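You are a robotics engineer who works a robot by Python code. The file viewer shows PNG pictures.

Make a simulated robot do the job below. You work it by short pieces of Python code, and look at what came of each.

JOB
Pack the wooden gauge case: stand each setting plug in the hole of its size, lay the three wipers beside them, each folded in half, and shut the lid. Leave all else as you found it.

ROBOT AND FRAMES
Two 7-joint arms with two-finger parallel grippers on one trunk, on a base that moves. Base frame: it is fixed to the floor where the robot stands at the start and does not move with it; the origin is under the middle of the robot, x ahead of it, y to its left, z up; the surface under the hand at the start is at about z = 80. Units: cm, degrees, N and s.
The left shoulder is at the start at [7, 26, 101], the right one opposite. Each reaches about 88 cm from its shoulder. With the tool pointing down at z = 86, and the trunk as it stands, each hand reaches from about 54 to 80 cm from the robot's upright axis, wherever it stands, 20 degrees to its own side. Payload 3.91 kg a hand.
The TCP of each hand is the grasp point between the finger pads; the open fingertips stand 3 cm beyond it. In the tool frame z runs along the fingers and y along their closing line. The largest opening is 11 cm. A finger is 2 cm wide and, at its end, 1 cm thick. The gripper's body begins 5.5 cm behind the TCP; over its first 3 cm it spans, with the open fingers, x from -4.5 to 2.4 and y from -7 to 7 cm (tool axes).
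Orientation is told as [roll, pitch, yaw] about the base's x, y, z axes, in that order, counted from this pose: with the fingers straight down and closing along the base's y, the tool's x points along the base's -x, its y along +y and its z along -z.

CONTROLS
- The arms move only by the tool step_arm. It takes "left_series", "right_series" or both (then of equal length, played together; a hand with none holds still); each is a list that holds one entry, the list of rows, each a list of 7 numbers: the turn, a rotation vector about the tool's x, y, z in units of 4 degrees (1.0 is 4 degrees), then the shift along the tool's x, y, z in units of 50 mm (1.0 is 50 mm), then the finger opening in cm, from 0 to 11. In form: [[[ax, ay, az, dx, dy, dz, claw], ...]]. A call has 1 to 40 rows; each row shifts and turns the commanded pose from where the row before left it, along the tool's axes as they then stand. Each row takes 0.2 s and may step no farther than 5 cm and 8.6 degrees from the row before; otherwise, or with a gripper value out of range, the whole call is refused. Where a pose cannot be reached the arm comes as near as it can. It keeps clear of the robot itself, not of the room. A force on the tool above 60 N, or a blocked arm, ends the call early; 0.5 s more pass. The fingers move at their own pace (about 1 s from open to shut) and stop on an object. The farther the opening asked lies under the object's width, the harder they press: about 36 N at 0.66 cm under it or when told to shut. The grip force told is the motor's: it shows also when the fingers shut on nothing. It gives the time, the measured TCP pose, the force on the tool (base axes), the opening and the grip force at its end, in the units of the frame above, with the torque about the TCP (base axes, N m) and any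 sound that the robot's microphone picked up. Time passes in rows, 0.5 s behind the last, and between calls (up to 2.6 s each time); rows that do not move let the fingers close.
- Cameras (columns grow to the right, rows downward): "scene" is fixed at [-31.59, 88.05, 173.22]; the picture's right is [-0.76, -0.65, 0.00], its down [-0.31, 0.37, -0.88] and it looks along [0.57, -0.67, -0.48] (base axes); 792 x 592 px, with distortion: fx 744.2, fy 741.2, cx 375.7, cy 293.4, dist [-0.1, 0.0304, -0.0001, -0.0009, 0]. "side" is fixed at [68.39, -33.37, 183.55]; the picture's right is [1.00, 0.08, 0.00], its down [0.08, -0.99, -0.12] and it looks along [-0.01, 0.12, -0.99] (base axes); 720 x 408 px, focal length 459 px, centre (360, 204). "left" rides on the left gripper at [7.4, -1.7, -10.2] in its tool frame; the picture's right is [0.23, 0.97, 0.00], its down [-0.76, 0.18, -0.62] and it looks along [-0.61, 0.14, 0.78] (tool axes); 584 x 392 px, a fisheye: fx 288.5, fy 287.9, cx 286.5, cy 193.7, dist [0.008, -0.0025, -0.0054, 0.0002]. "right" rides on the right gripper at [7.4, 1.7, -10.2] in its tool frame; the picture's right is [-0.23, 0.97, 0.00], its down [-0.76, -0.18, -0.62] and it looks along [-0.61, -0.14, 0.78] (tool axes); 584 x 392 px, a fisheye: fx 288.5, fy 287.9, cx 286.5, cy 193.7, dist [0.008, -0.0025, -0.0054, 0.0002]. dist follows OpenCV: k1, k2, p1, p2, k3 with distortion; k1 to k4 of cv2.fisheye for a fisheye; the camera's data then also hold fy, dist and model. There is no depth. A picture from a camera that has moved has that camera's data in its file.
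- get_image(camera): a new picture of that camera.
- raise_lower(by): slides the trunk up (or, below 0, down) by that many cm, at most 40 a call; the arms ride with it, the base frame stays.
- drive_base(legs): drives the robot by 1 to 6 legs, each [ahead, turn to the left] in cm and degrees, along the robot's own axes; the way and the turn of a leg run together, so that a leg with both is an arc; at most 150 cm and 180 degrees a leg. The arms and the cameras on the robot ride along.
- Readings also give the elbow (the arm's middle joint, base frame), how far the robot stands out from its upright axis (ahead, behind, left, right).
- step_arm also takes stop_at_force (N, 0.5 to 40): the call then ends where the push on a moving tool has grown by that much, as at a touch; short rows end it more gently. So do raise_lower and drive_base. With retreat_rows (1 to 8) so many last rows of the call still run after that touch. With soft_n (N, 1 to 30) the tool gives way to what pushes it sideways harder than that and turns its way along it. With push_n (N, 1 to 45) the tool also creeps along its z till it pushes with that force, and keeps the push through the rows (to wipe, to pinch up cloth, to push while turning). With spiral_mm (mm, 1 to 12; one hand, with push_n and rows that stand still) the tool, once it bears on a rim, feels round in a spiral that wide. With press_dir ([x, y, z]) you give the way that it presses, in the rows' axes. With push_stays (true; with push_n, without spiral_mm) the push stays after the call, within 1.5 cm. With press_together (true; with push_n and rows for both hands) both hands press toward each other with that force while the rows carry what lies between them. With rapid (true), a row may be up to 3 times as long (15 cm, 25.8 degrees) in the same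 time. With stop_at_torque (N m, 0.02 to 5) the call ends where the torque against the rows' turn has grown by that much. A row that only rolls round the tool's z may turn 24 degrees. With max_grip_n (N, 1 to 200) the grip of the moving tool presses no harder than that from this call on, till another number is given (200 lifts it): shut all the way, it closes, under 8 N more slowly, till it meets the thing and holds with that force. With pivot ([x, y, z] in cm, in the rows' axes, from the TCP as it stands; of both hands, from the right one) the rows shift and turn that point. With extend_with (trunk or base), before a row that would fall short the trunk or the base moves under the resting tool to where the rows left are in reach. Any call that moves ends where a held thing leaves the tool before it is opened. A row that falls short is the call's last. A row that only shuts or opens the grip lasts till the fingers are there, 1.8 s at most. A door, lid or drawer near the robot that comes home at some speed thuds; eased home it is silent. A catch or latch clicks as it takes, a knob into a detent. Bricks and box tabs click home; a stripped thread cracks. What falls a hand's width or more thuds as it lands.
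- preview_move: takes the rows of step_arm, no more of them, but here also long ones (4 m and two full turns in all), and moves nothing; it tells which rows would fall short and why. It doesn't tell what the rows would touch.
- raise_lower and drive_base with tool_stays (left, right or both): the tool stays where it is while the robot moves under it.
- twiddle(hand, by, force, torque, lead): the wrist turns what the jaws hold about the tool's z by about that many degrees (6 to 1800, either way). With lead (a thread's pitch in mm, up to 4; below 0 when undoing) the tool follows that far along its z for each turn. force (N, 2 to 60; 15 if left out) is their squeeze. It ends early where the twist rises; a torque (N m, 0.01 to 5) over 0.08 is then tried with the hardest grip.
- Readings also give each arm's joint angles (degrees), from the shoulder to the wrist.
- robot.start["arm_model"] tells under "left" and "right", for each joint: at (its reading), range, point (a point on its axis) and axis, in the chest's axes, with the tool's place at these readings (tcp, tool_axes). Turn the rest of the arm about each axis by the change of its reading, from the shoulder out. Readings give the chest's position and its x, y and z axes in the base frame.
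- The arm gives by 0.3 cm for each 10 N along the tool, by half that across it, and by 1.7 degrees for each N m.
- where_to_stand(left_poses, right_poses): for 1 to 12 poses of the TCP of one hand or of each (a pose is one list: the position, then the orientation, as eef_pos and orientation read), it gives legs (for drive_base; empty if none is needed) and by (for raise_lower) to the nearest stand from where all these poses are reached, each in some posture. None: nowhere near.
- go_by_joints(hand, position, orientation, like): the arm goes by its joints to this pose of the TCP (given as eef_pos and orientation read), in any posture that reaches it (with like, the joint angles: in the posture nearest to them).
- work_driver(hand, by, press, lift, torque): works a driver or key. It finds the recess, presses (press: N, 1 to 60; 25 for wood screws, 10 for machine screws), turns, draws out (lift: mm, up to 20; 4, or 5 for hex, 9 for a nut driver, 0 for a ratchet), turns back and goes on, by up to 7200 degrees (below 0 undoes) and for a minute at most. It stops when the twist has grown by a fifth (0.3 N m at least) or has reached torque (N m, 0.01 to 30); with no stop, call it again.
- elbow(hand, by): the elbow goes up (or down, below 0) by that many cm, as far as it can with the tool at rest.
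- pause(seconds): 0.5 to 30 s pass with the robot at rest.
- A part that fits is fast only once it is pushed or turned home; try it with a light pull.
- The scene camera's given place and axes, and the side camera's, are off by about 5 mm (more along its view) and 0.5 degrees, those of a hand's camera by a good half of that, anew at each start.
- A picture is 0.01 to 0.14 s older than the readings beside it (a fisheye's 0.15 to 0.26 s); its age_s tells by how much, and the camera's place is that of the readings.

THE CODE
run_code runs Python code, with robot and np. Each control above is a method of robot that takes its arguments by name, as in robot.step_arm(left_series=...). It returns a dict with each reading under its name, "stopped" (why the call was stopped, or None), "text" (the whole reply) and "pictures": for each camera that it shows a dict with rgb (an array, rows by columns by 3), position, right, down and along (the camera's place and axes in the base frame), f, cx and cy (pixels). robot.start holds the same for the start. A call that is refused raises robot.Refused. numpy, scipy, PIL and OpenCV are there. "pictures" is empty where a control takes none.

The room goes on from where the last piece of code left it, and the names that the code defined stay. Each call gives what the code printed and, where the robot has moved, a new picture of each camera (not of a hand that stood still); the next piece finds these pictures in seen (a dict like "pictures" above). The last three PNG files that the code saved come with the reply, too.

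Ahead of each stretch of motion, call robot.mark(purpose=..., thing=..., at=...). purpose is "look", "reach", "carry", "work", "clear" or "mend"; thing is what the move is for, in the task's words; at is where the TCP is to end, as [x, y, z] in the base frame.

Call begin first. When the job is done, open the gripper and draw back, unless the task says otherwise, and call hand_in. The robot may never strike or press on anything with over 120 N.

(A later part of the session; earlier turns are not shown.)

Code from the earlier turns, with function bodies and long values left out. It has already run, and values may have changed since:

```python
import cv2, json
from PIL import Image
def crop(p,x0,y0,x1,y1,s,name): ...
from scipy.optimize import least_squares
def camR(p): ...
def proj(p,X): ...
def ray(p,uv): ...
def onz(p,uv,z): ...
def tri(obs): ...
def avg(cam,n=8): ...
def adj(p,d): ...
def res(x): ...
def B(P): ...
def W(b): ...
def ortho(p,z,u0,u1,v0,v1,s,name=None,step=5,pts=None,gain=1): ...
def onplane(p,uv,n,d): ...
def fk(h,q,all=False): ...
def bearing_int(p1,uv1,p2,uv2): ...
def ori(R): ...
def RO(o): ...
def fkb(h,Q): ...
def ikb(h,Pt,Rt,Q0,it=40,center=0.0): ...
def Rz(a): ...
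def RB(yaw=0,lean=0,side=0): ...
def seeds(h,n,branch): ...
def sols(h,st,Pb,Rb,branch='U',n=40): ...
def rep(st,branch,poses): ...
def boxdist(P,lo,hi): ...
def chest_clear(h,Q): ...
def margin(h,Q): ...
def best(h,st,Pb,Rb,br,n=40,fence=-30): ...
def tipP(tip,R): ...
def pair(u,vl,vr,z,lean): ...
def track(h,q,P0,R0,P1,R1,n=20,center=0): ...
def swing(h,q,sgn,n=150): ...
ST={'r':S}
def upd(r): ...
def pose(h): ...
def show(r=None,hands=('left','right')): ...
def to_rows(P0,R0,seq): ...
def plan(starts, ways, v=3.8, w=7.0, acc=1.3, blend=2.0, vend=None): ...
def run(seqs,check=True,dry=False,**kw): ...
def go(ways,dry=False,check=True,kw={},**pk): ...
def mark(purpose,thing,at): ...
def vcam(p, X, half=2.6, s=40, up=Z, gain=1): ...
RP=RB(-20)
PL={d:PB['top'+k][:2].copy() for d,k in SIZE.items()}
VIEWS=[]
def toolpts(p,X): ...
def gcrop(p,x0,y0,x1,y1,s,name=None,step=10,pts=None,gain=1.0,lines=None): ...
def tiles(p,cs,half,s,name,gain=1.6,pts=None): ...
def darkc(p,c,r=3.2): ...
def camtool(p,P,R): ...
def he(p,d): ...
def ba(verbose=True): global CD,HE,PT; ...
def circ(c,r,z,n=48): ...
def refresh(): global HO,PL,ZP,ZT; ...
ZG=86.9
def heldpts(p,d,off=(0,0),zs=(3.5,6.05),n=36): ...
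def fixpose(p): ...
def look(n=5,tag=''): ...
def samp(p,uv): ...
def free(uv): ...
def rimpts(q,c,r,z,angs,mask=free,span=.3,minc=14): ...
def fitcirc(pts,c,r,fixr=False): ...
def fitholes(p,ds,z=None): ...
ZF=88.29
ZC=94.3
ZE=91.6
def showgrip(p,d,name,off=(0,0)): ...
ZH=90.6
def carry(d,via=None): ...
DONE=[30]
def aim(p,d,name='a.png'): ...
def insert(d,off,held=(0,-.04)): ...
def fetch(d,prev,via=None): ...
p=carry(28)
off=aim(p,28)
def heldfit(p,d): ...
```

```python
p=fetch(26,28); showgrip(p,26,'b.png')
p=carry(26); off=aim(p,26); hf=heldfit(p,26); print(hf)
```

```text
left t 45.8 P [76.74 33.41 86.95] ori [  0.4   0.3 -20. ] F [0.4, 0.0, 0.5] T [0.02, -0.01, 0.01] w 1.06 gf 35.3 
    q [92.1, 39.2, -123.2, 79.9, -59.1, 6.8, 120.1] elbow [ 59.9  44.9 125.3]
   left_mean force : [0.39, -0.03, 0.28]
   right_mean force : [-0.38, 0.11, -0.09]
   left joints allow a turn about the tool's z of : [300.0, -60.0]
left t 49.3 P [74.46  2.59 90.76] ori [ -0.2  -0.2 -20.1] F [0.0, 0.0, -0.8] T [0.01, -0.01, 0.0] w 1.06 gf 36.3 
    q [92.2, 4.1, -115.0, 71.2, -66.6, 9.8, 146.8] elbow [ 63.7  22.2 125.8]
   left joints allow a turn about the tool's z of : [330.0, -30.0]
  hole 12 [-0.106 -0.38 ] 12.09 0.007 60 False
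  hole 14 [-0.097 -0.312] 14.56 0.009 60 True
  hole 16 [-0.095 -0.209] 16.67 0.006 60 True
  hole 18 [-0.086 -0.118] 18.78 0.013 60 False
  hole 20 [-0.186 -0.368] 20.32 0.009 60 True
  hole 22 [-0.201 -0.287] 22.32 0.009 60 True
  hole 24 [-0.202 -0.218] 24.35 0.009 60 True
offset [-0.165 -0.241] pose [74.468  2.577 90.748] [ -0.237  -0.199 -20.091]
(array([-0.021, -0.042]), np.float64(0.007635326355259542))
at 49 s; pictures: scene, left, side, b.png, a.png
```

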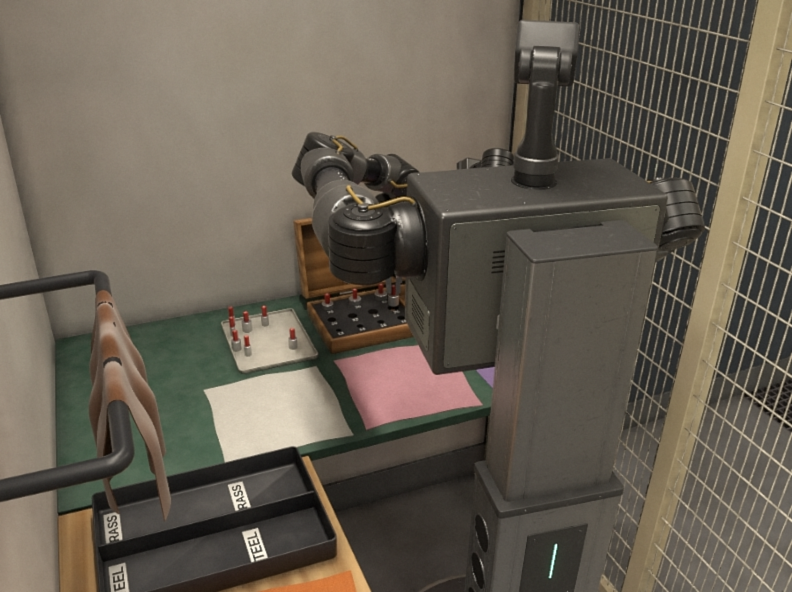

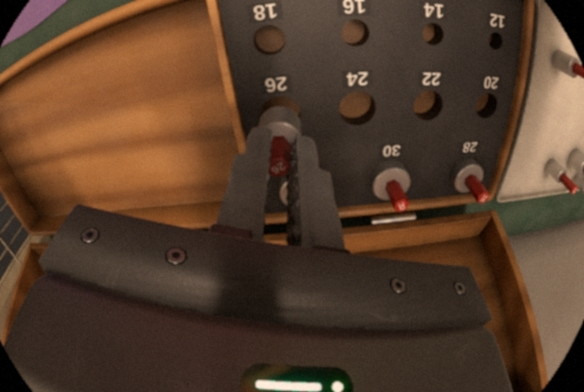

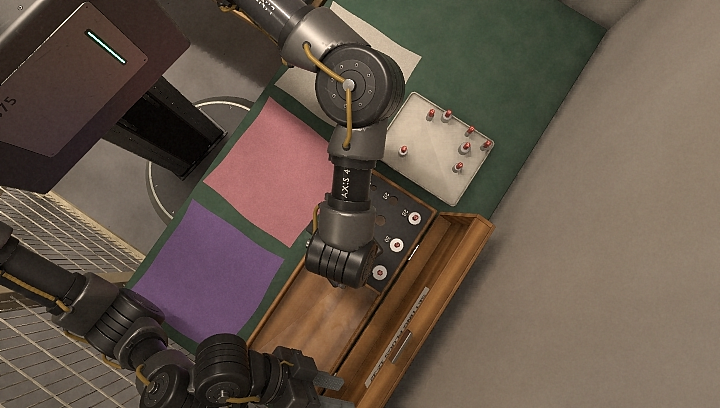

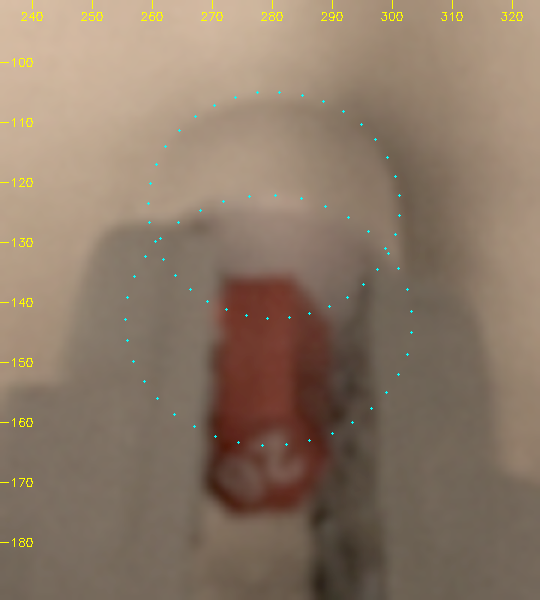

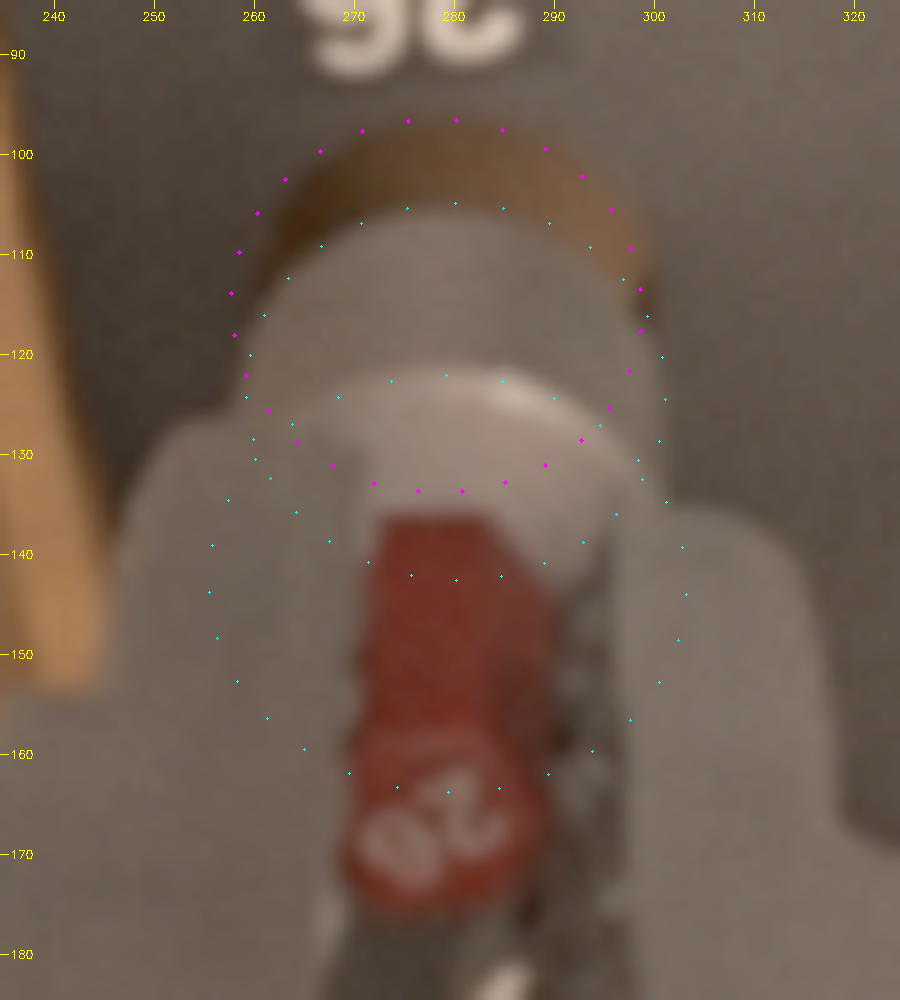

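```python
def regis(p,d,verbose=True):
    # camera shift (du,dv,dz) that best explains the visible empty holes
    q=he(p,HE); fh=fitholes(p,[k for k in HO if k!=d and k not in DONE]); c=B(q['position']); ks=[k for k,(x,e,n) in fh.items() if e<.014]
    M=np.array([fh[k][0][:2] for k in ks]); T=np.array([HO[k] for k in ks]); h=c[2]-ZP
    f=lambda x:np.r_[((c[:2]+x[:2]+(M-c[:2])*(h+x[2])/h)-T).ravel()/.025,x[2]/.3]
    s=least_squares(f,np.zeros(3),loss='soft_l1')
    if verbose: print('true camera minus told',s.x,'res',np.abs(f(s.x)[:-1]*.025).max().round(3),ks)
    return s.x
for v in VIEWS[3:]:
    if v['tag'][:2] in('ov','in'):
        dd=int(''.join(c for c in v['tag'] if c.isdigit())); print(v['tag'],v['P'],ori(v['R']),end=' '); 
        sv=DONE[:]; DONE[:]=DONE[:DONE.index(dd)] if dd in DONE else DONE; regis(v,dd); DONE[:]=sv
p2=look(tag='over26b'); print(p2['P'],ori(p2['R']),p2['age_s']); regis(p2,26)
```

```text
over30 [80.39  10.42  90.815] [  0.42    0.061 -19.973] true camera minus told [-0.011  0.109  0.068] res 0.012 [20, 22, 24, 26, 28, 32]
in30 [80.321 10.348 88.283] [  0.011   0.135 -19.986] true camera minus told [ 0. -0.  0.] res 0.0 [20, 22, 24, 26, 28, 32]
over32 [80.316  3.509 90.55 ] [ -0.053  -0.248 -20.44 ] true camera minus told [-0.043  0.013  0.034] res 0.01 [20, 22, 24, 26, 28]
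in32 [80.392  3.456 88.305] [ -0.06   -0.207 -19.946] true camera minus told [0.021 0.068 0.169] res 0.013 [20, 22, 24, 26, 28]
over28 [80.428 17.224 90.591] [  0.328  -0.166 -20.036] true camera minus told [-0.144 -0.02   0.119] res 0.024 [18, 20, 22, 24, 26]
over26 [74.468  2.577 90.748] [ -0.237  -0.199 -20.091] true camera minus told [0.063 0.145 0.299] res 0.018 [12, 14, 16, 18, 20, 22, 24]
[74.468  2.577 90.748] [ -0.237  -0.199 -20.091] 0.234
true camera minus told [0.062 0.145 0.301] res 0.018 [12, 14, 16, 18, 20, 22, 24]
at 49 s; pictures: none, as the robot has not moved
```

```python
r=upd(robot.pause(seconds=0.5)); show(r,['left'])
p=look(tag='over26c'); print(p['P'],ori(p['R']),p['age_s']); x=regis(p,26)
```

```text
left t 49.8 P [74.46  2.59 90.78] ori [ -0.3  -0.2 -20.1] F [-0.1, -0.1, -0.8] T [0.01, -0.02, 0.01] w 1.06 gf 35.6 
    q [92.2, 4.1, -115.0, 71.3, -66.6, 9.8, 146.8] elbow [ 63.7  22.2 125.9]
   left_mean force : [-0.09, -0.03, -0.81]
   right_mean force : [-0.13, 0.29, -0.41]
[74.466  2.58  90.761] [ -0.249  -0.221 -20.112] 0.212
true camera minus told [ 0.051  0.04  -0.026] res 0.016 [12, 14, 16, 18, 20, 22, 24]
at 50 s; pictures: scene, side
```

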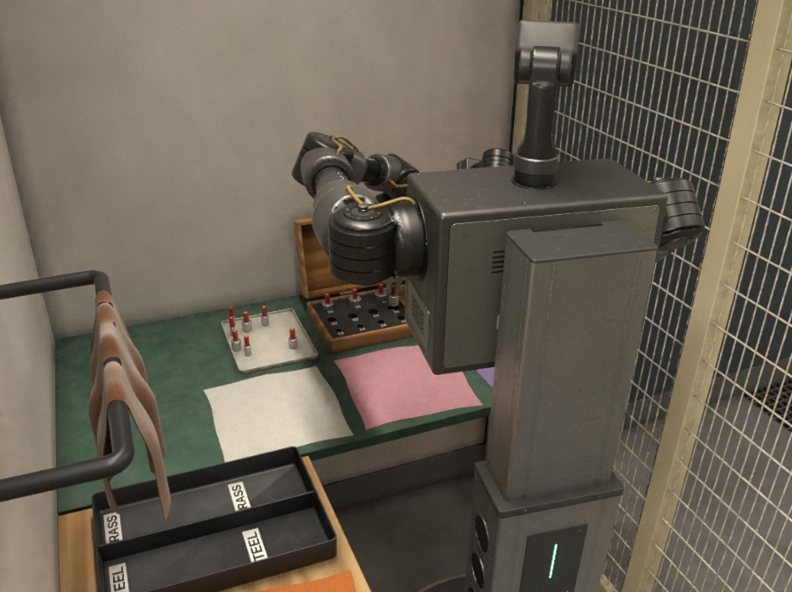

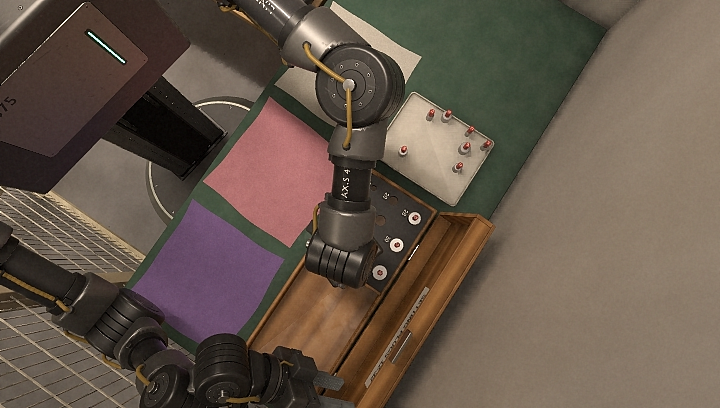

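```python
fh=fitholes(p,[12,14,16,18]); 
for k in fh: print(k,fh[k][0][:2]+x[:2]-HO[k]); HO[k]=fh[k][0][:2]+x[:2]
ok=insert(26,-x[:2],held=hf[0])
```

```text
12 [0.    0.027]
14 [ 0.008 -0.001]
16 [0.012 0.003]
18 [0.016 0.003]
left t 51.8 P [74.5   2.7  88.36] ori [  0.   0. -20.] F [1.1, -0.7, 3.2] T [0.01, -0.04, -0.02] w 0.95 gf 35.3 
    q [89.6, 3.3, -116.0, 68.5, -65.4, 8.8, 145.3] elbow [ 63.6  21.7 124.1]
   left joints allow a turn about the tool's z of : [330.0, -40.0]
target [74.452  2.657] seated True
at 52 s; pictures: scene, left, side
```

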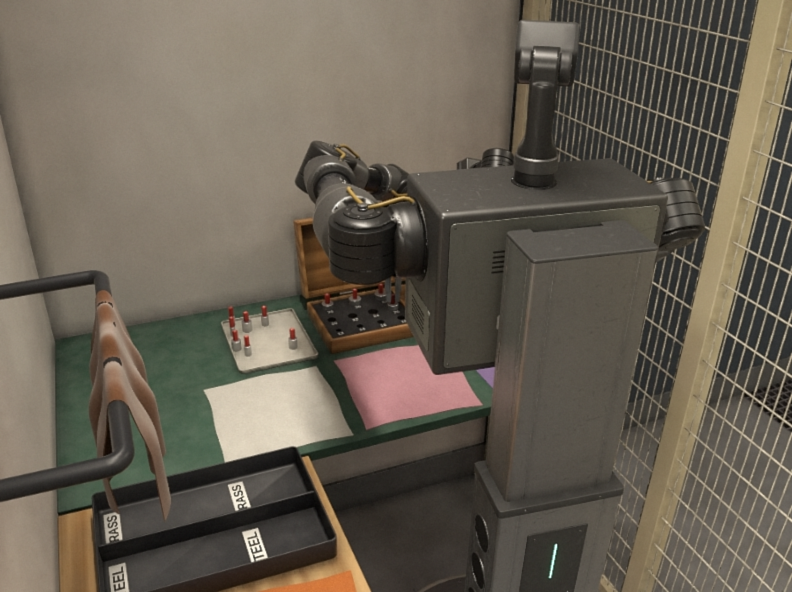

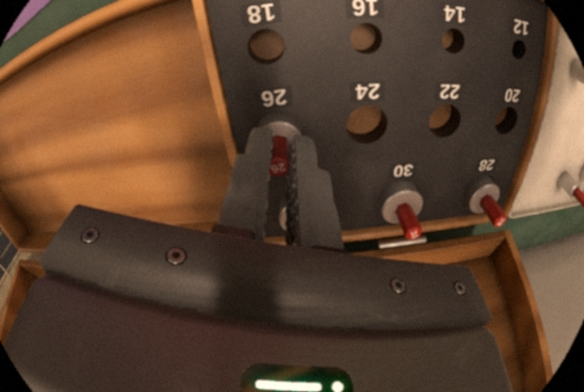

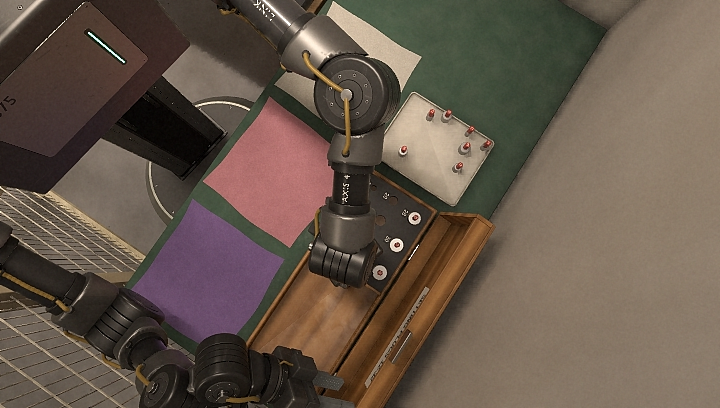

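```python
def carry(d,via=None):
    P,R=pose('left'); t=HO[d]; dv=t-P[:2]; dv/=np.linalg.norm(dv)
    mark('carry','setting plug %d'%d,[*t,ZF])
    ways=[([*P[:2],ZC+.3],RP,0),([*(t-dv*.5),ZC],RP,0),([*t,ZH],RP,0)]
    seq=plan({'left':(P,R,0)},{'left':ways},blend=1.3,vend=.6)['left']; seq+=[seq[-1]]*2
    r=run({'left':seq}); show(r,['left']); assert not r['stopped']
    return look(tag='over%d'%d)
def aim(p,d,name='a.png'):
    q=he(p,HE); x=np.zeros(3)
    try: x=regis(p,d)
    except Exception as e: print('no empty holes to compare')
    hf=heldfit(p,d); print('held',hf)
    im=gcrop(q,245,88,315,185,7,None,pts=proj(q,heldpts(p,d,hf[0],n=28)),gain=1.6)
    for u,v in proj(adj(q,np.r_[W(x),0,0,0]),circ(HO[d],d/20+.037,ZP,28)): cv2.circle(im,(int((u-245+.5)*7),int((v-88+.5)*7)),2,(255,0,255),-1)
    Image.fromarray(im).save(name); return x,hf[0]
p=fetch(24,26); p=carry(24); x,hf=aim(p,24)
```

```text
left t 57.6 P [81.27 37.13 86.77] ori [  0.    0.1 -20. ] F [0.4, -0.1, 0.1] T [0.07, -0.01, 0.01] w 0.95 gf 36.3 
    q [89.7, 36.4, -123.2, 62.4, -59.8, 14.5, 108.1] elbow [ 60.7  43.3 123.9]
   left_mean force : [0.23, -0.21, -0.02]
   right_mean force : [-0.49, -0.07, 0.31]
   left joints allow a turn about the tool's z of : [290.0, -80.0]
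left t 61.3 P [74.52  7.8  90.64] ori [  0.   -0.2 -20. ] F [0.2, -0.3, -0.9] T [0.04, 0.03, 0.0] w 0.95 gf 36.1 
    q [91.3, 12.2, -112.2, 77.8, -68.6, 5.6, 144.6] elbow [ 64.1  27.4 125.4]
   left_mean force : [0.24, -0.36, -0.89]
   right_mean force : [0.31, 0.37, -0.27]
   left joints allow a turn about the tool's z of : [330.0, -30.0]
true camera minus told [ 0.041  0.021 -0.027] res 0.048 [12, 14, 16, 18, 20, 22]
held (array([-0.144, -0.045]), np.float64(0.00754899045613211))
at 61 s; pictures: scene, left, side, a.png
```

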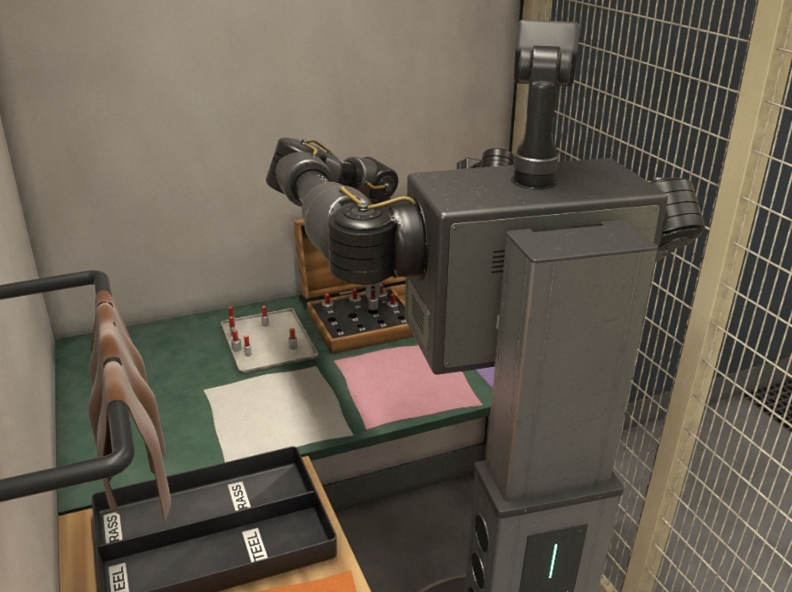

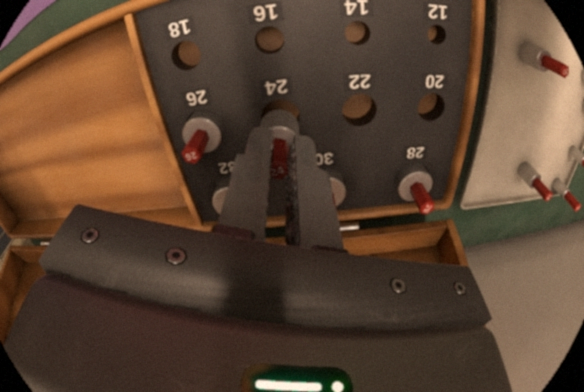

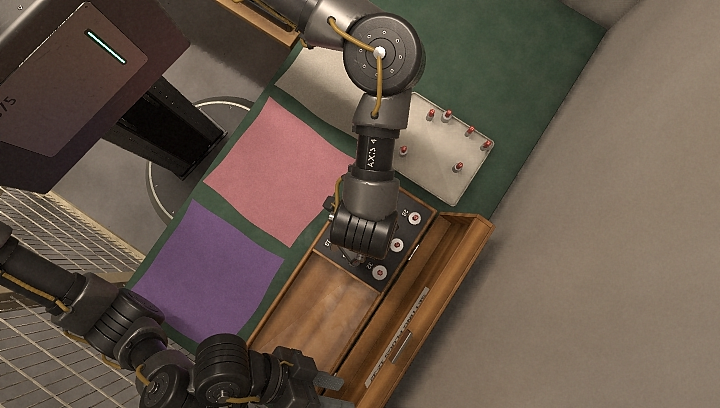

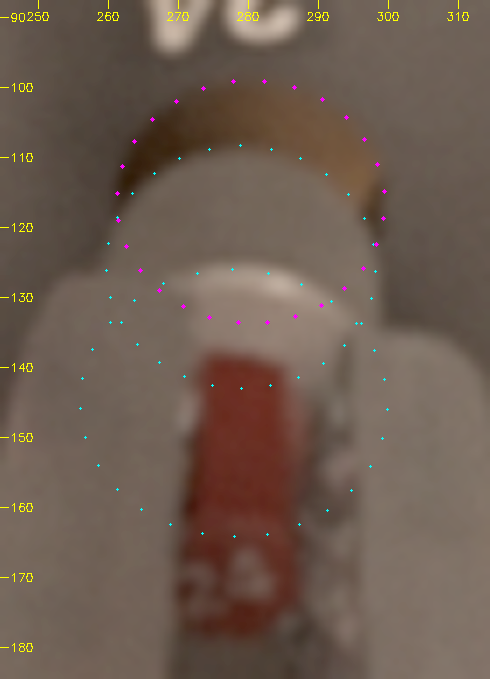

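```python
def insert(d,x,hf):
    dz=[v for v in VIEWS if v['tag']=='grip%d'%d][-1]['P'][2]-ZG
    held=np.array(hf)+[-dz*.37,0]
    tg=HO[d]-x[:2]-(RP@np.array([*held,0]))[:2]
    mark('work','setting plug %d'%d,[*tg,ZF+dz])
    zs=np.array([90.3,89.95,89.7,89.45,89.15,88.8,88.5,88.32,88.25])+dz
    r=run({'left':[(np.array([*tg,z]),RP,0) for z in zs]},stop_at_force=6); show(r,['left'])
    ok=pose('left')[0][2]<ZF+dz+.2; print('target',tg,'seated',ok)
    if ok: DONE.append(d)
    return ok
assert insert(24,x,hf)
p=fetch(22,24); p=carry(22); x,hf=aim(p,22)
```

```text
STOPPED stopped in row 9 (left hand): the force on the tool changed by as much as was asked; the commanded pose now lies on the row's line, as far along as the tool got
left t 63.7 P [74.42  7.89 88.3 ] ori [  0.    0.3 -20. ] F [-0.6, 0.3, 0.6] T [0.04, -0.03, 0.01] w 0.95 gf 36.4 
    q [88.8, 11.5, -113.0, 75.3, -67.4, 4.8, 143.1] elbow [ 64.1  27.  123.8]
   left joints allow a turn about the tool's z of : [330.0, -30.0]
   stopped in row 9 (left hand) : the force on the tool changed by as much as was asked; the commanded pose now lies on the row's line, as far along as the tool got
target [74.374  7.873] seated True
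left t 68.5 P [74.   41.18 86.86] ori [ -0.   -0.1 -20. ] F [0.1, -0.2, 0.2] T [0.05, -0.02, 0.0] w 1.06 gf 36.0 
    q [90.2, 50.8, -119.2, 82.9, -61.1, 3.5, 111.0] elbow [ 55.8  51.3 124.6]
   left_mean force : [0.05, -0.33, 0.12]
   right_mean force : [-0.05, 0.23, 0.09]
   left joints allow a turn about the tool's z of : [290.0, -60.0]
left t 72.0 P [74.58 12.95 90.61] ori [  0.   -0.1 -20.1] F [-0.1, -0.4, -0.6] T [0.07, -0.02, 0.0] w 0.95 gf 36.5 
    q [91.6, 19.4, -112.2, 82.9, -68.6, 4.0, 142.1] elbow [ 63.8  32.3 125.6]
   left_mean force : [-0.1, -0.42, -0.73]
   right_mean force : [0.0, -0.18, -0.05]
   left joints allow a turn about the tool's z of : [330.0, -30.0]
true camera minus told [ 0.003 -0.025 -0.007] res 0.04 [12, 14, 16, 18, 20]
held (array([-0.106, -0.058]), np.float64(0.007545382428229441))
at 72 s; pictures: scene, left, side, a.png
```

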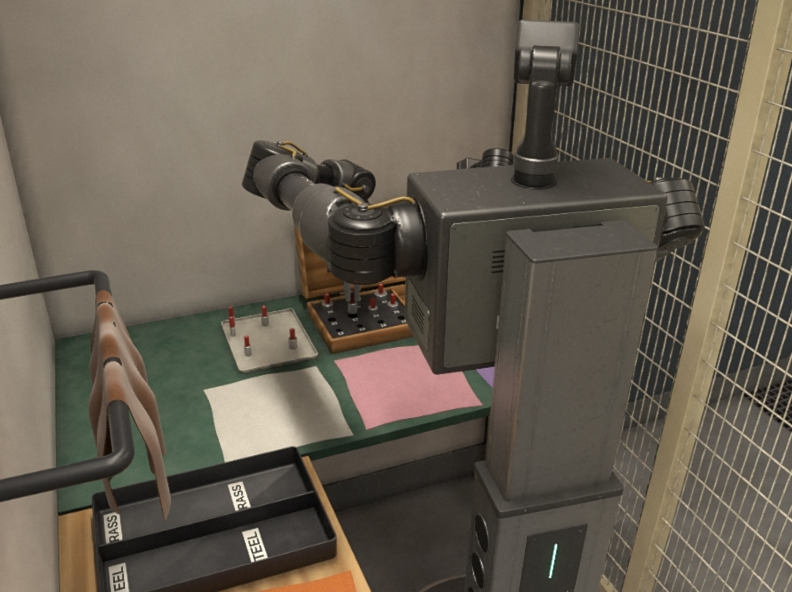

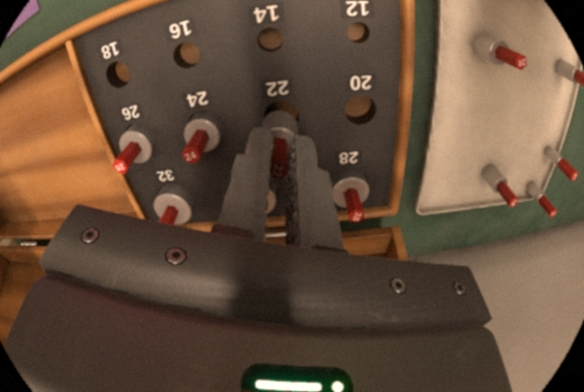

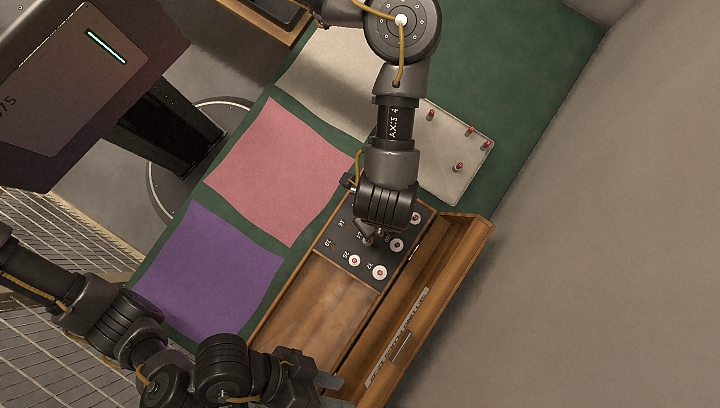

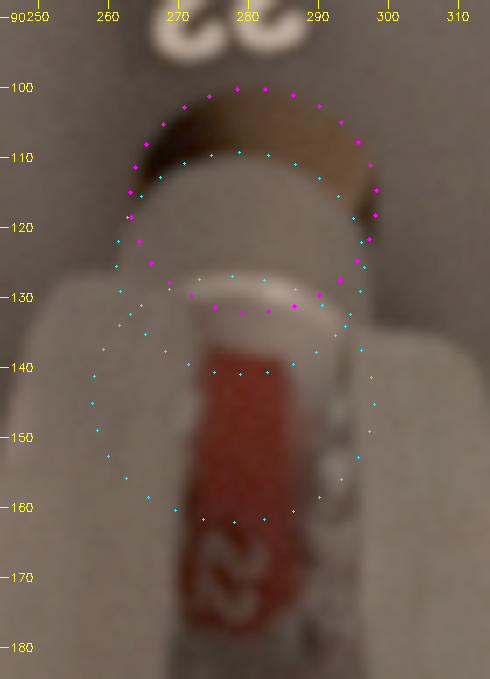

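```python
def insert(d,x,hf):
    tg=HO[d]-x[:2]-(RP@np.array([*hf,0]))[:2]
    mark('work','setting plug %d'%d,[*tg,ZF])
    zs=np.array([90.3,89.95,89.7,89.45,89.15,88.8,88.52,88.36,88.28])
    r=run({'left':[(np.array([*tg,z]),RP,0) for z in zs]},stop_at_force=6); show(r,['left'])
    ok=pose('left')[0][2]<ZF+.2; print('target',tg,'seated',ok)
    if ok: DONE.append(d)
    return ok
assert insert(22,x,hf)
p=fetch(20,22); p=carry(20); x,hf=aim(p,20)
```

```text
left t 74.1 P [74.37 13.02 88.27] ori [  0.    0.  -19.6] F [0.0, -0.1, -0.3] T [0.02, 0.01, 0.0] w 0.95 gf 35.8 
    q [89.0, 19.0, -112.7, 81.4, -67.1, 2.4, 141.5] elbow [ 63.8  32.  123.9]
   left joints allow a turn about the tool's z of : [330.0, -30.0]
target [74.395 13.085] seated True
left t 78.6 P [70.29 28.91 86.89] ori [  0.    0.  -20.1] F [-0.4, 0.0, 0.8] T [0.0, 0.01, 0.01] w 0.95 gf 36.3 
    q [90.1, 42.0, -117.0, 97.7, -63.2, -3.4, 132.9] elbow [ 59.1  46.4 124.3]
   left_mean force : [-0.04, -0.04, 0.47]
   right_mean force : [-0.25, -0.02, 0.04]
   left joints allow a turn about the tool's z of : [310.0, -40.0]
left t 81.3 P [74.43 18.18 90.58] ori [  0.    0.1 -20.1] F [-0.1, 0.2, -0.8] T [-0.02, -0.02, 0.0] w 0.95 gf 35.9 
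    q [92.2, 26.5, -112.7, 87.1, -68.4, 3.1, 138.8] elbow [ 63.   36.8 125.7]
   left_mean force : [-0.11, 0.06, -0.86]
   right_mean force : [-0.07, -0.28, -0.12]
   left joints allow a turn about the tool's z of : [320.0, -40.0]
true camera minus told [ 0.03  -0.082  0.016] res 0.017 [12, 14, 16, 18]
held (array([ 0.105, -0.032]), np.float64(0.008934627695805664))
at 81 s; pictures: scene, left, side, a.png
```

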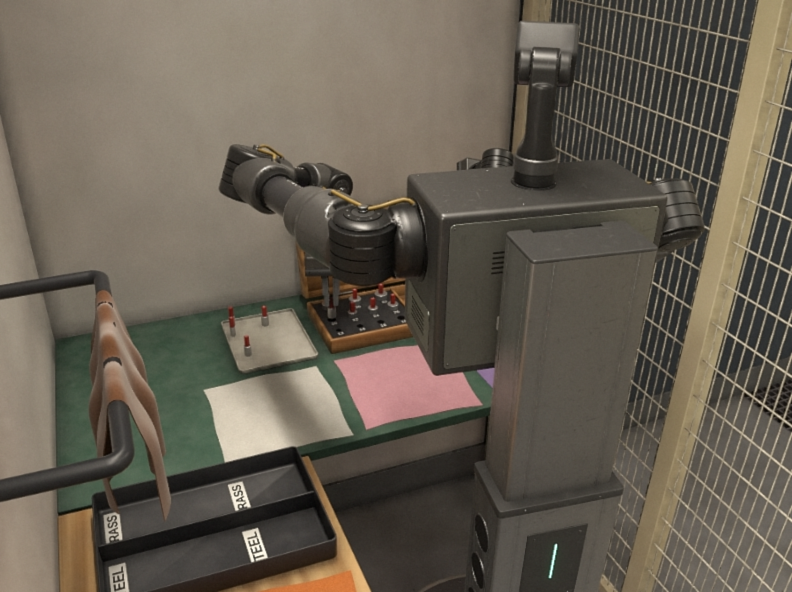

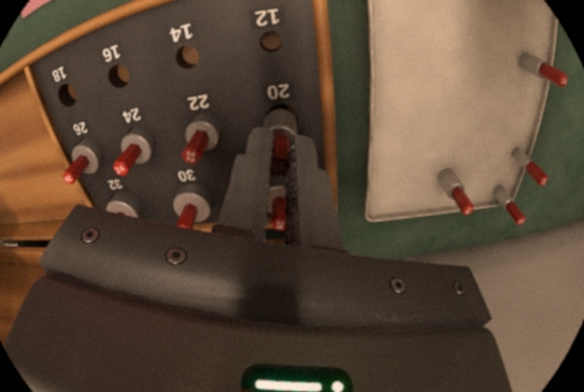

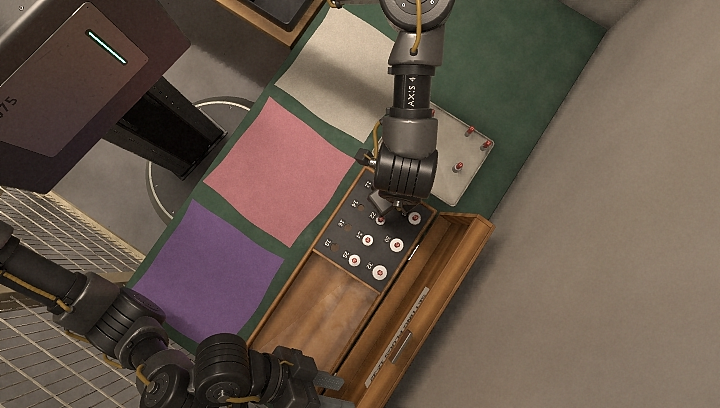

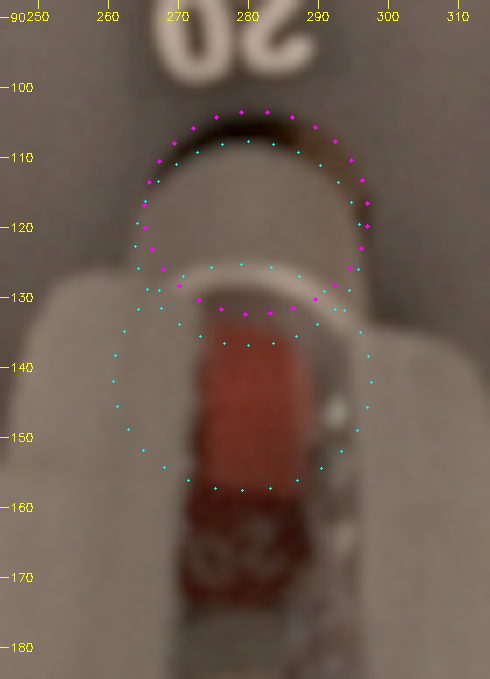

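```python
assert insert(20,x,hf)
p=fetch(18,20); p=carry(18); x,hf=aim(p,18)
```

```text
left t 83.3 P [74.63 18.18 88.33] ori [  0.    0.1 -20.1] F [-0.8, 0.5, -0.3] T [0.0, 0.0, 0.01] w 0.95 gf 36.5 
    q [90.0, 25.5, -114.6, 84.5, -65.6, 2.4, 137.5] elbow [ 63.   36.3 124.6]
   left joints allow a turn about the tool's z of : [320.0, -40.0]
target [74.543 18.216] seated True
left t 87.0 P [82.23 32.5  86.89] ori [ -0.1  -0.4 -20.1] F [-0.2, -0.4, 0.3] T [0.07, -0.03, 0.0] w 0.95 gf 35.1 
    q [88.7, 31.9, -120.0, 61.1, -61.6, 13.2, 110.9] elbow [ 61.8  40.5 123.4]
   left_mean force : [-0.14, -0.52, 0.22]
   right_mean force : [-0.33, -0.02, 0.27]
   left joints allow a turn about the tool's z of : [300.0, -70.0]
left t 90.7 P [69.58  2.52 90.59] ori [  0.1   0.4 -19.6] F [0.2, -0.1, -0.6] T [0.02, 0.03, 0.0] w 0.91 gf 35.8 
    q [90.4, 6.8, -109.8, 83.3, -70.6, 3.0, 155.4] elbow [ 63.9  23.9 125. ]
   left_mean force : [0.11, -0.39, -0.7]
   right_mean force : [0.0, 0.0, -0.02]
   left joints allow a turn about the tool's z of : [340.0, -20.0]
true camera minus told [ 0.062 -0.008  0.031] res 0.008 [12, 14, 16]
held (array([-0.167, -0.026]), np.float64(0.010085545199159052))
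at 91 s; pictures: scene, left, side, a.png
```

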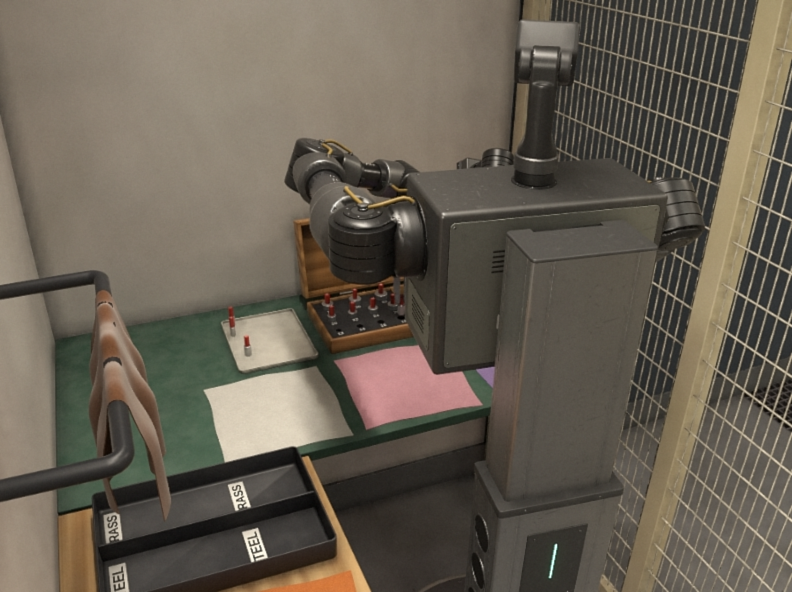

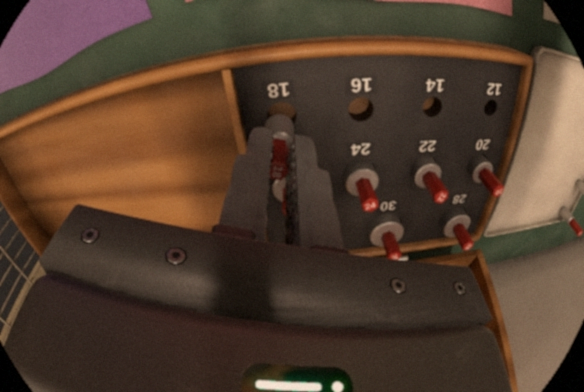

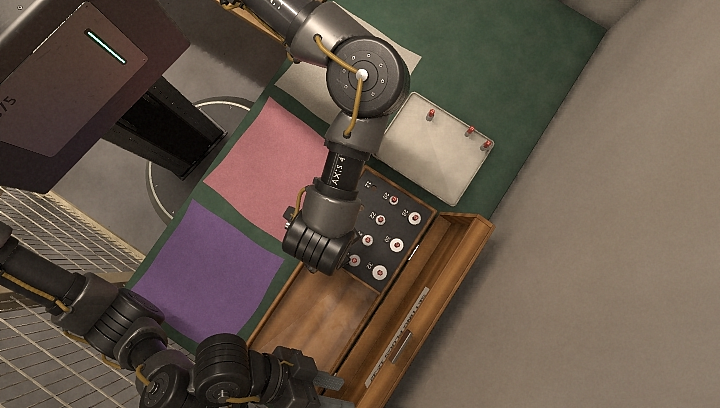

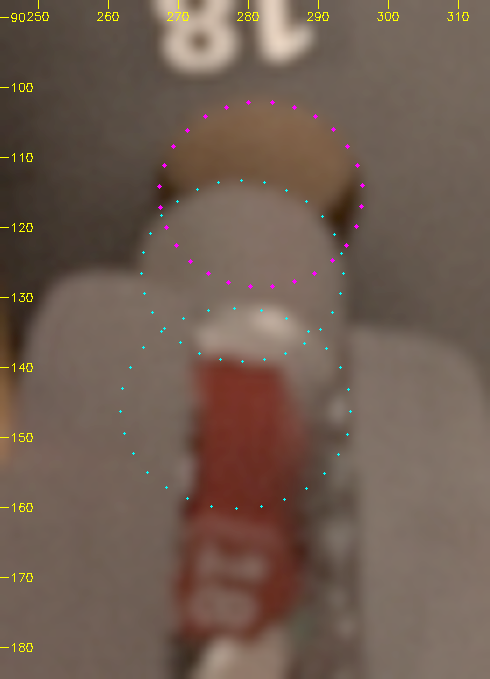

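```python
assert insert(18,x,hf)
p=fetch(16,18); p=carry(16); x,hf=aim(p,16)
```

```text
left t 93.0 P [69.26  2.75 88.3 ] ori [  0.   -0.1 -20.1] F [-0.3, 0.1, -0.6] T [0.04, 0.06, 0.0] w 0.91 gf 35.9 
    q [88.0, 7.0, -110.7, 82.9, -69.0, 0.5, 154.4] elbow [ 63.9  24.  123.4]
   left joints allow a turn about the tool's z of : [340.0, -20.0]
target [69.22   2.733] seated True
left t 97.9 P [70.95 39.19 86.87] ori [  0.    0.  -20.1] F [-0.2, 0.0, -0.2] T [0.0, -0.03, 0.0] w 0.91 gf 36.2 
    q [90.7, 52.9, -118.5, 92.5, -62.0, -0.8, 117.3] elbow [ 54.9  52.3 124.6]
   left_mean force : [-0.04, -0.01, 0.0]
   right_mean force : [-0.07, 0.13, -0.07]
   left joints allow a turn about the tool's z of : [290.0, -60.0]
left t 101.6 P [69.45  7.74 90.65] ori [  0.    0.  -20.1] F [-0.4, -0.1, -0.3] T [0.01, -0.06, 0.0] w 0.91 gf 36.2 
    q [90.9, 14.8, -110.0, 91.2, -70.2, 0.4, 154.3] elbow [ 64.1  29.1 125.3]
   left_mean force : [-0.35, -0.11, -0.37]
   right_mean force : [-0.11, 0.22, -0.05]
   left joints allow a turn about the tool's z of : [340.0, -20.0]
true camera minus told [ 0.025 -0.043  0.193] res 0.004 [12, 14]
held (array([-0.028, -0.025]), np.float64(0.0036464406190638288))
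at 102 s; pictures: scene, left, side, a.png
```

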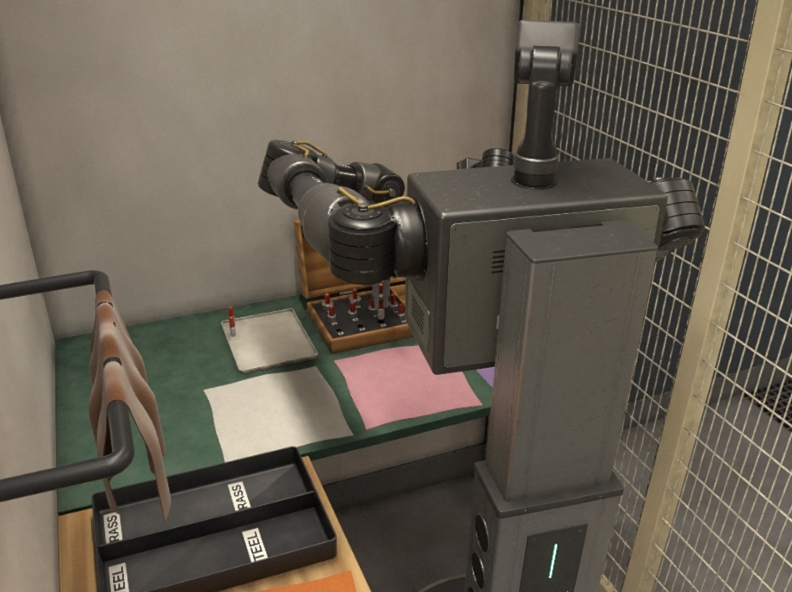

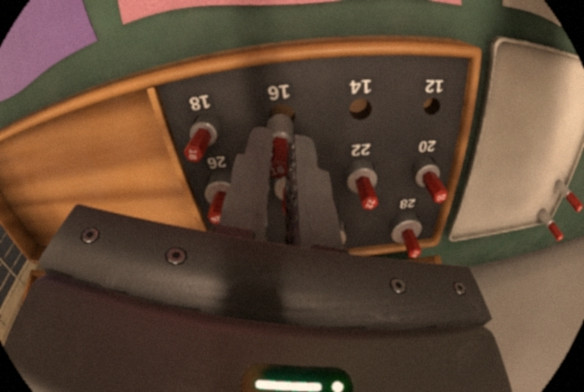

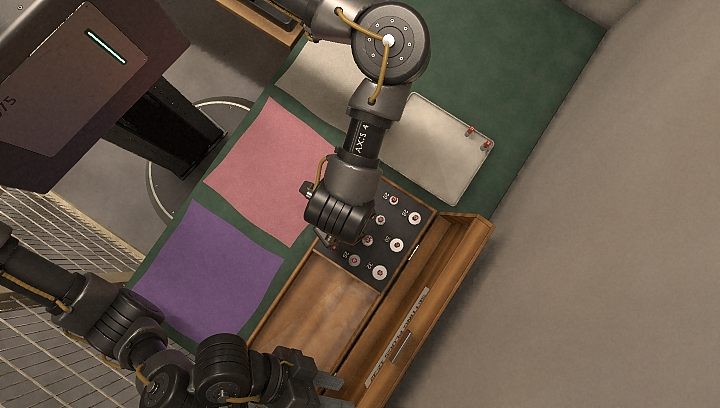

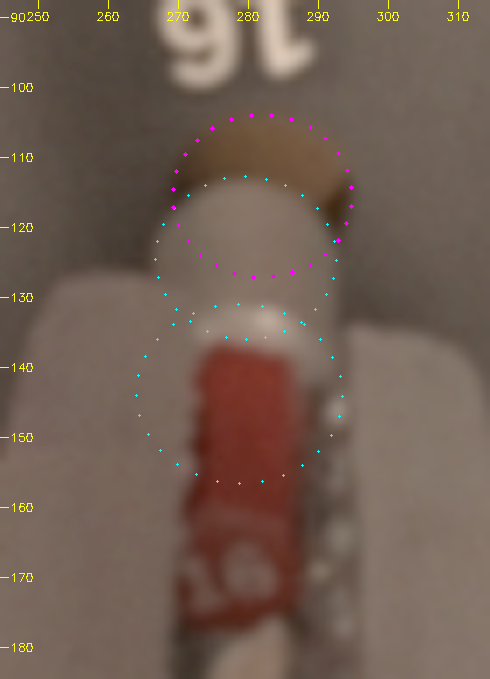

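```python
assert insert(16,np.array([.05,-.015,0]),hf)
p=fetch(14,16); p=carry(14); x,hf=aim(p,14)
```

```text
left t 103.6 P [69.34  7.86 88.36] ori [  0.    0.  -20.1] F [-0.1, 0.0, -0.7] T [0.0, -0.03, 0.01] w 0.91 gf 36.1 
    q [88.4, 14.6, -110.8, 89.6, -68.8, -1.4, 153.0] elbow [ 64.   29.  123.6]
   left joints allow a turn about the tool's z of : [340.0, -20.0]
target [69.349  7.845] seated True
left t 108.7 P [84.82 40.07 86.87] ori [ -0.   -0.1 -19.6] F [-0.4, -0.4, 0.0] T [0.06, -0.07, 0.0] w 0.91 gf 36.0 
    q [87.1, 30.7, -127.1, 43.3, -59.5, 25.0, 98.9] elbow [ 61.9  39.9 122.2]
   left_mean force : [-0.34, -0.5, 0.1]
   right_mean force : [0.17, 0.22, 0.23]
   left joints allow a turn about the tool's z of : [280.0, -110.0]
left t 112.4 P [69.25 12.93 90.67] ori [  0.   -0.1 -20.1] F [-0.4, -0.4, -0.3] T [0.05, -0.05, 0.0] w 0.91 gf 36.3 
    q [92.1, 22.2, -111.7, 97.3, -68.9, -0.8, 152.5] elbow [ 63.6  34.1 125.8]
   left_mean force : [-0.33, -0.38, -0.33]
   right_mean force : [-0.33, 0.11, 0.07]
   left joints allow a turn about the tool's z of : [330.0, -20.0]
true camera minus told [ 0.059 -0.004 -0.   ] res 0.0 [12]
held (array([-0.15 , -0.029]), np.float64(0.006897926993956971))
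at 112 s; pictures: scene, left, side, a.png
```

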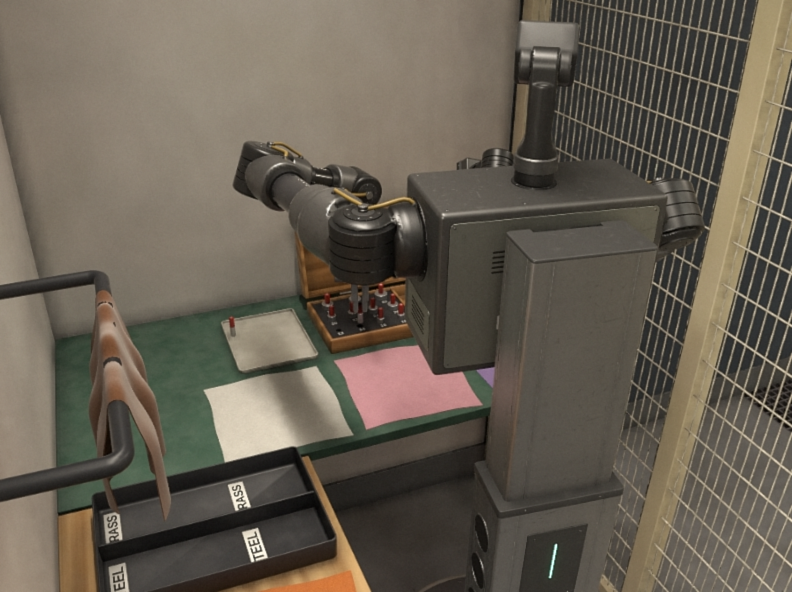

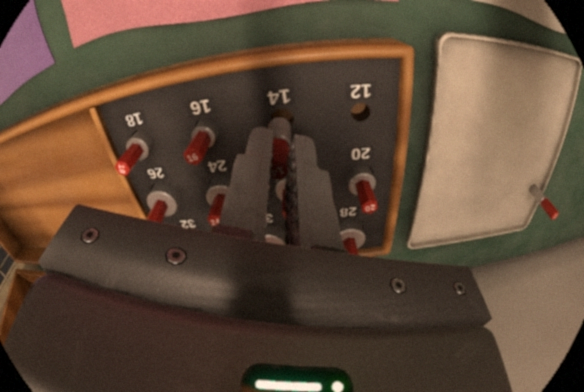

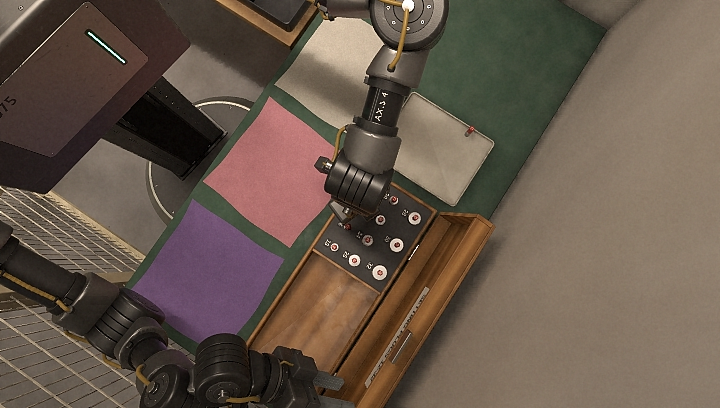

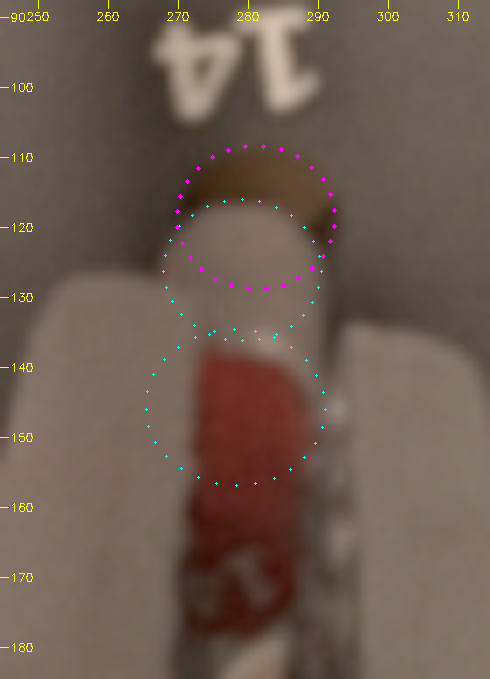

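```python
assert insert(14,x,hf)
p=fetch(12,14); p=carry(12); x,hf=aim(p,12)
```

```text
left t 114.5 P [69.23 13.1  88.29] ori [ -0.   -0.1 -20.2] F [-0.2, -0.3, -0.3] T [0.04, -0.05, 0.01] w 0.91 gf 36.5 
    q [89.4, 22.0, -112.5, 95.4, -67.4, -2.7, 150.9] elbow [ 63.5  33.9 124.1]
   left joints allow a turn about the tool's z of : [330.0, -20.0]
target [69.218 13.051] seated True
left t 119.2 P [80.2  40.77 86.87] ori [  0.    0.4 -19.7] F [0.0, -0.6, 0.1] T [0.08, -0.02, -0.01] w 1.03 gf 36.0 
    q [90.2, 40.5, -123.8, 63.6, -59.6, 14.4, 105.3] elbow [ 59.5  45.7 124.1]
   left_mean force : [-0.05, -0.57, 0.17]
   right_mean force : [-0.26, 0.08, 0.06]
   left joints allow a turn about the tool's z of : [290.0, -80.0]
left t 122.5 P [69.32 18.24 90.64] ori [  0.   -0.3 -20.3] F [0.1, -0.3, -0.2] T [0.04, 0.0, 0.01] w 1.03 gf 36.5 
    q [93.0, 29.7, -113.2, 101.2, -68.0, -1.9, 148.5] elbow [ 62.4  38.9 126.1]
   left_mean force : [0.14, -0.31, -0.22]
   right_mean force : [0.04, 0.06, -0.03]
   left joints allow a turn about the tool's z of : [330.0, -20.0]
no empty holes to compare
held (array([-0.082, -0.028]), np.float64(0.008083198456531715))
at 123 s; pictures: scene, left, side, a.png
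```

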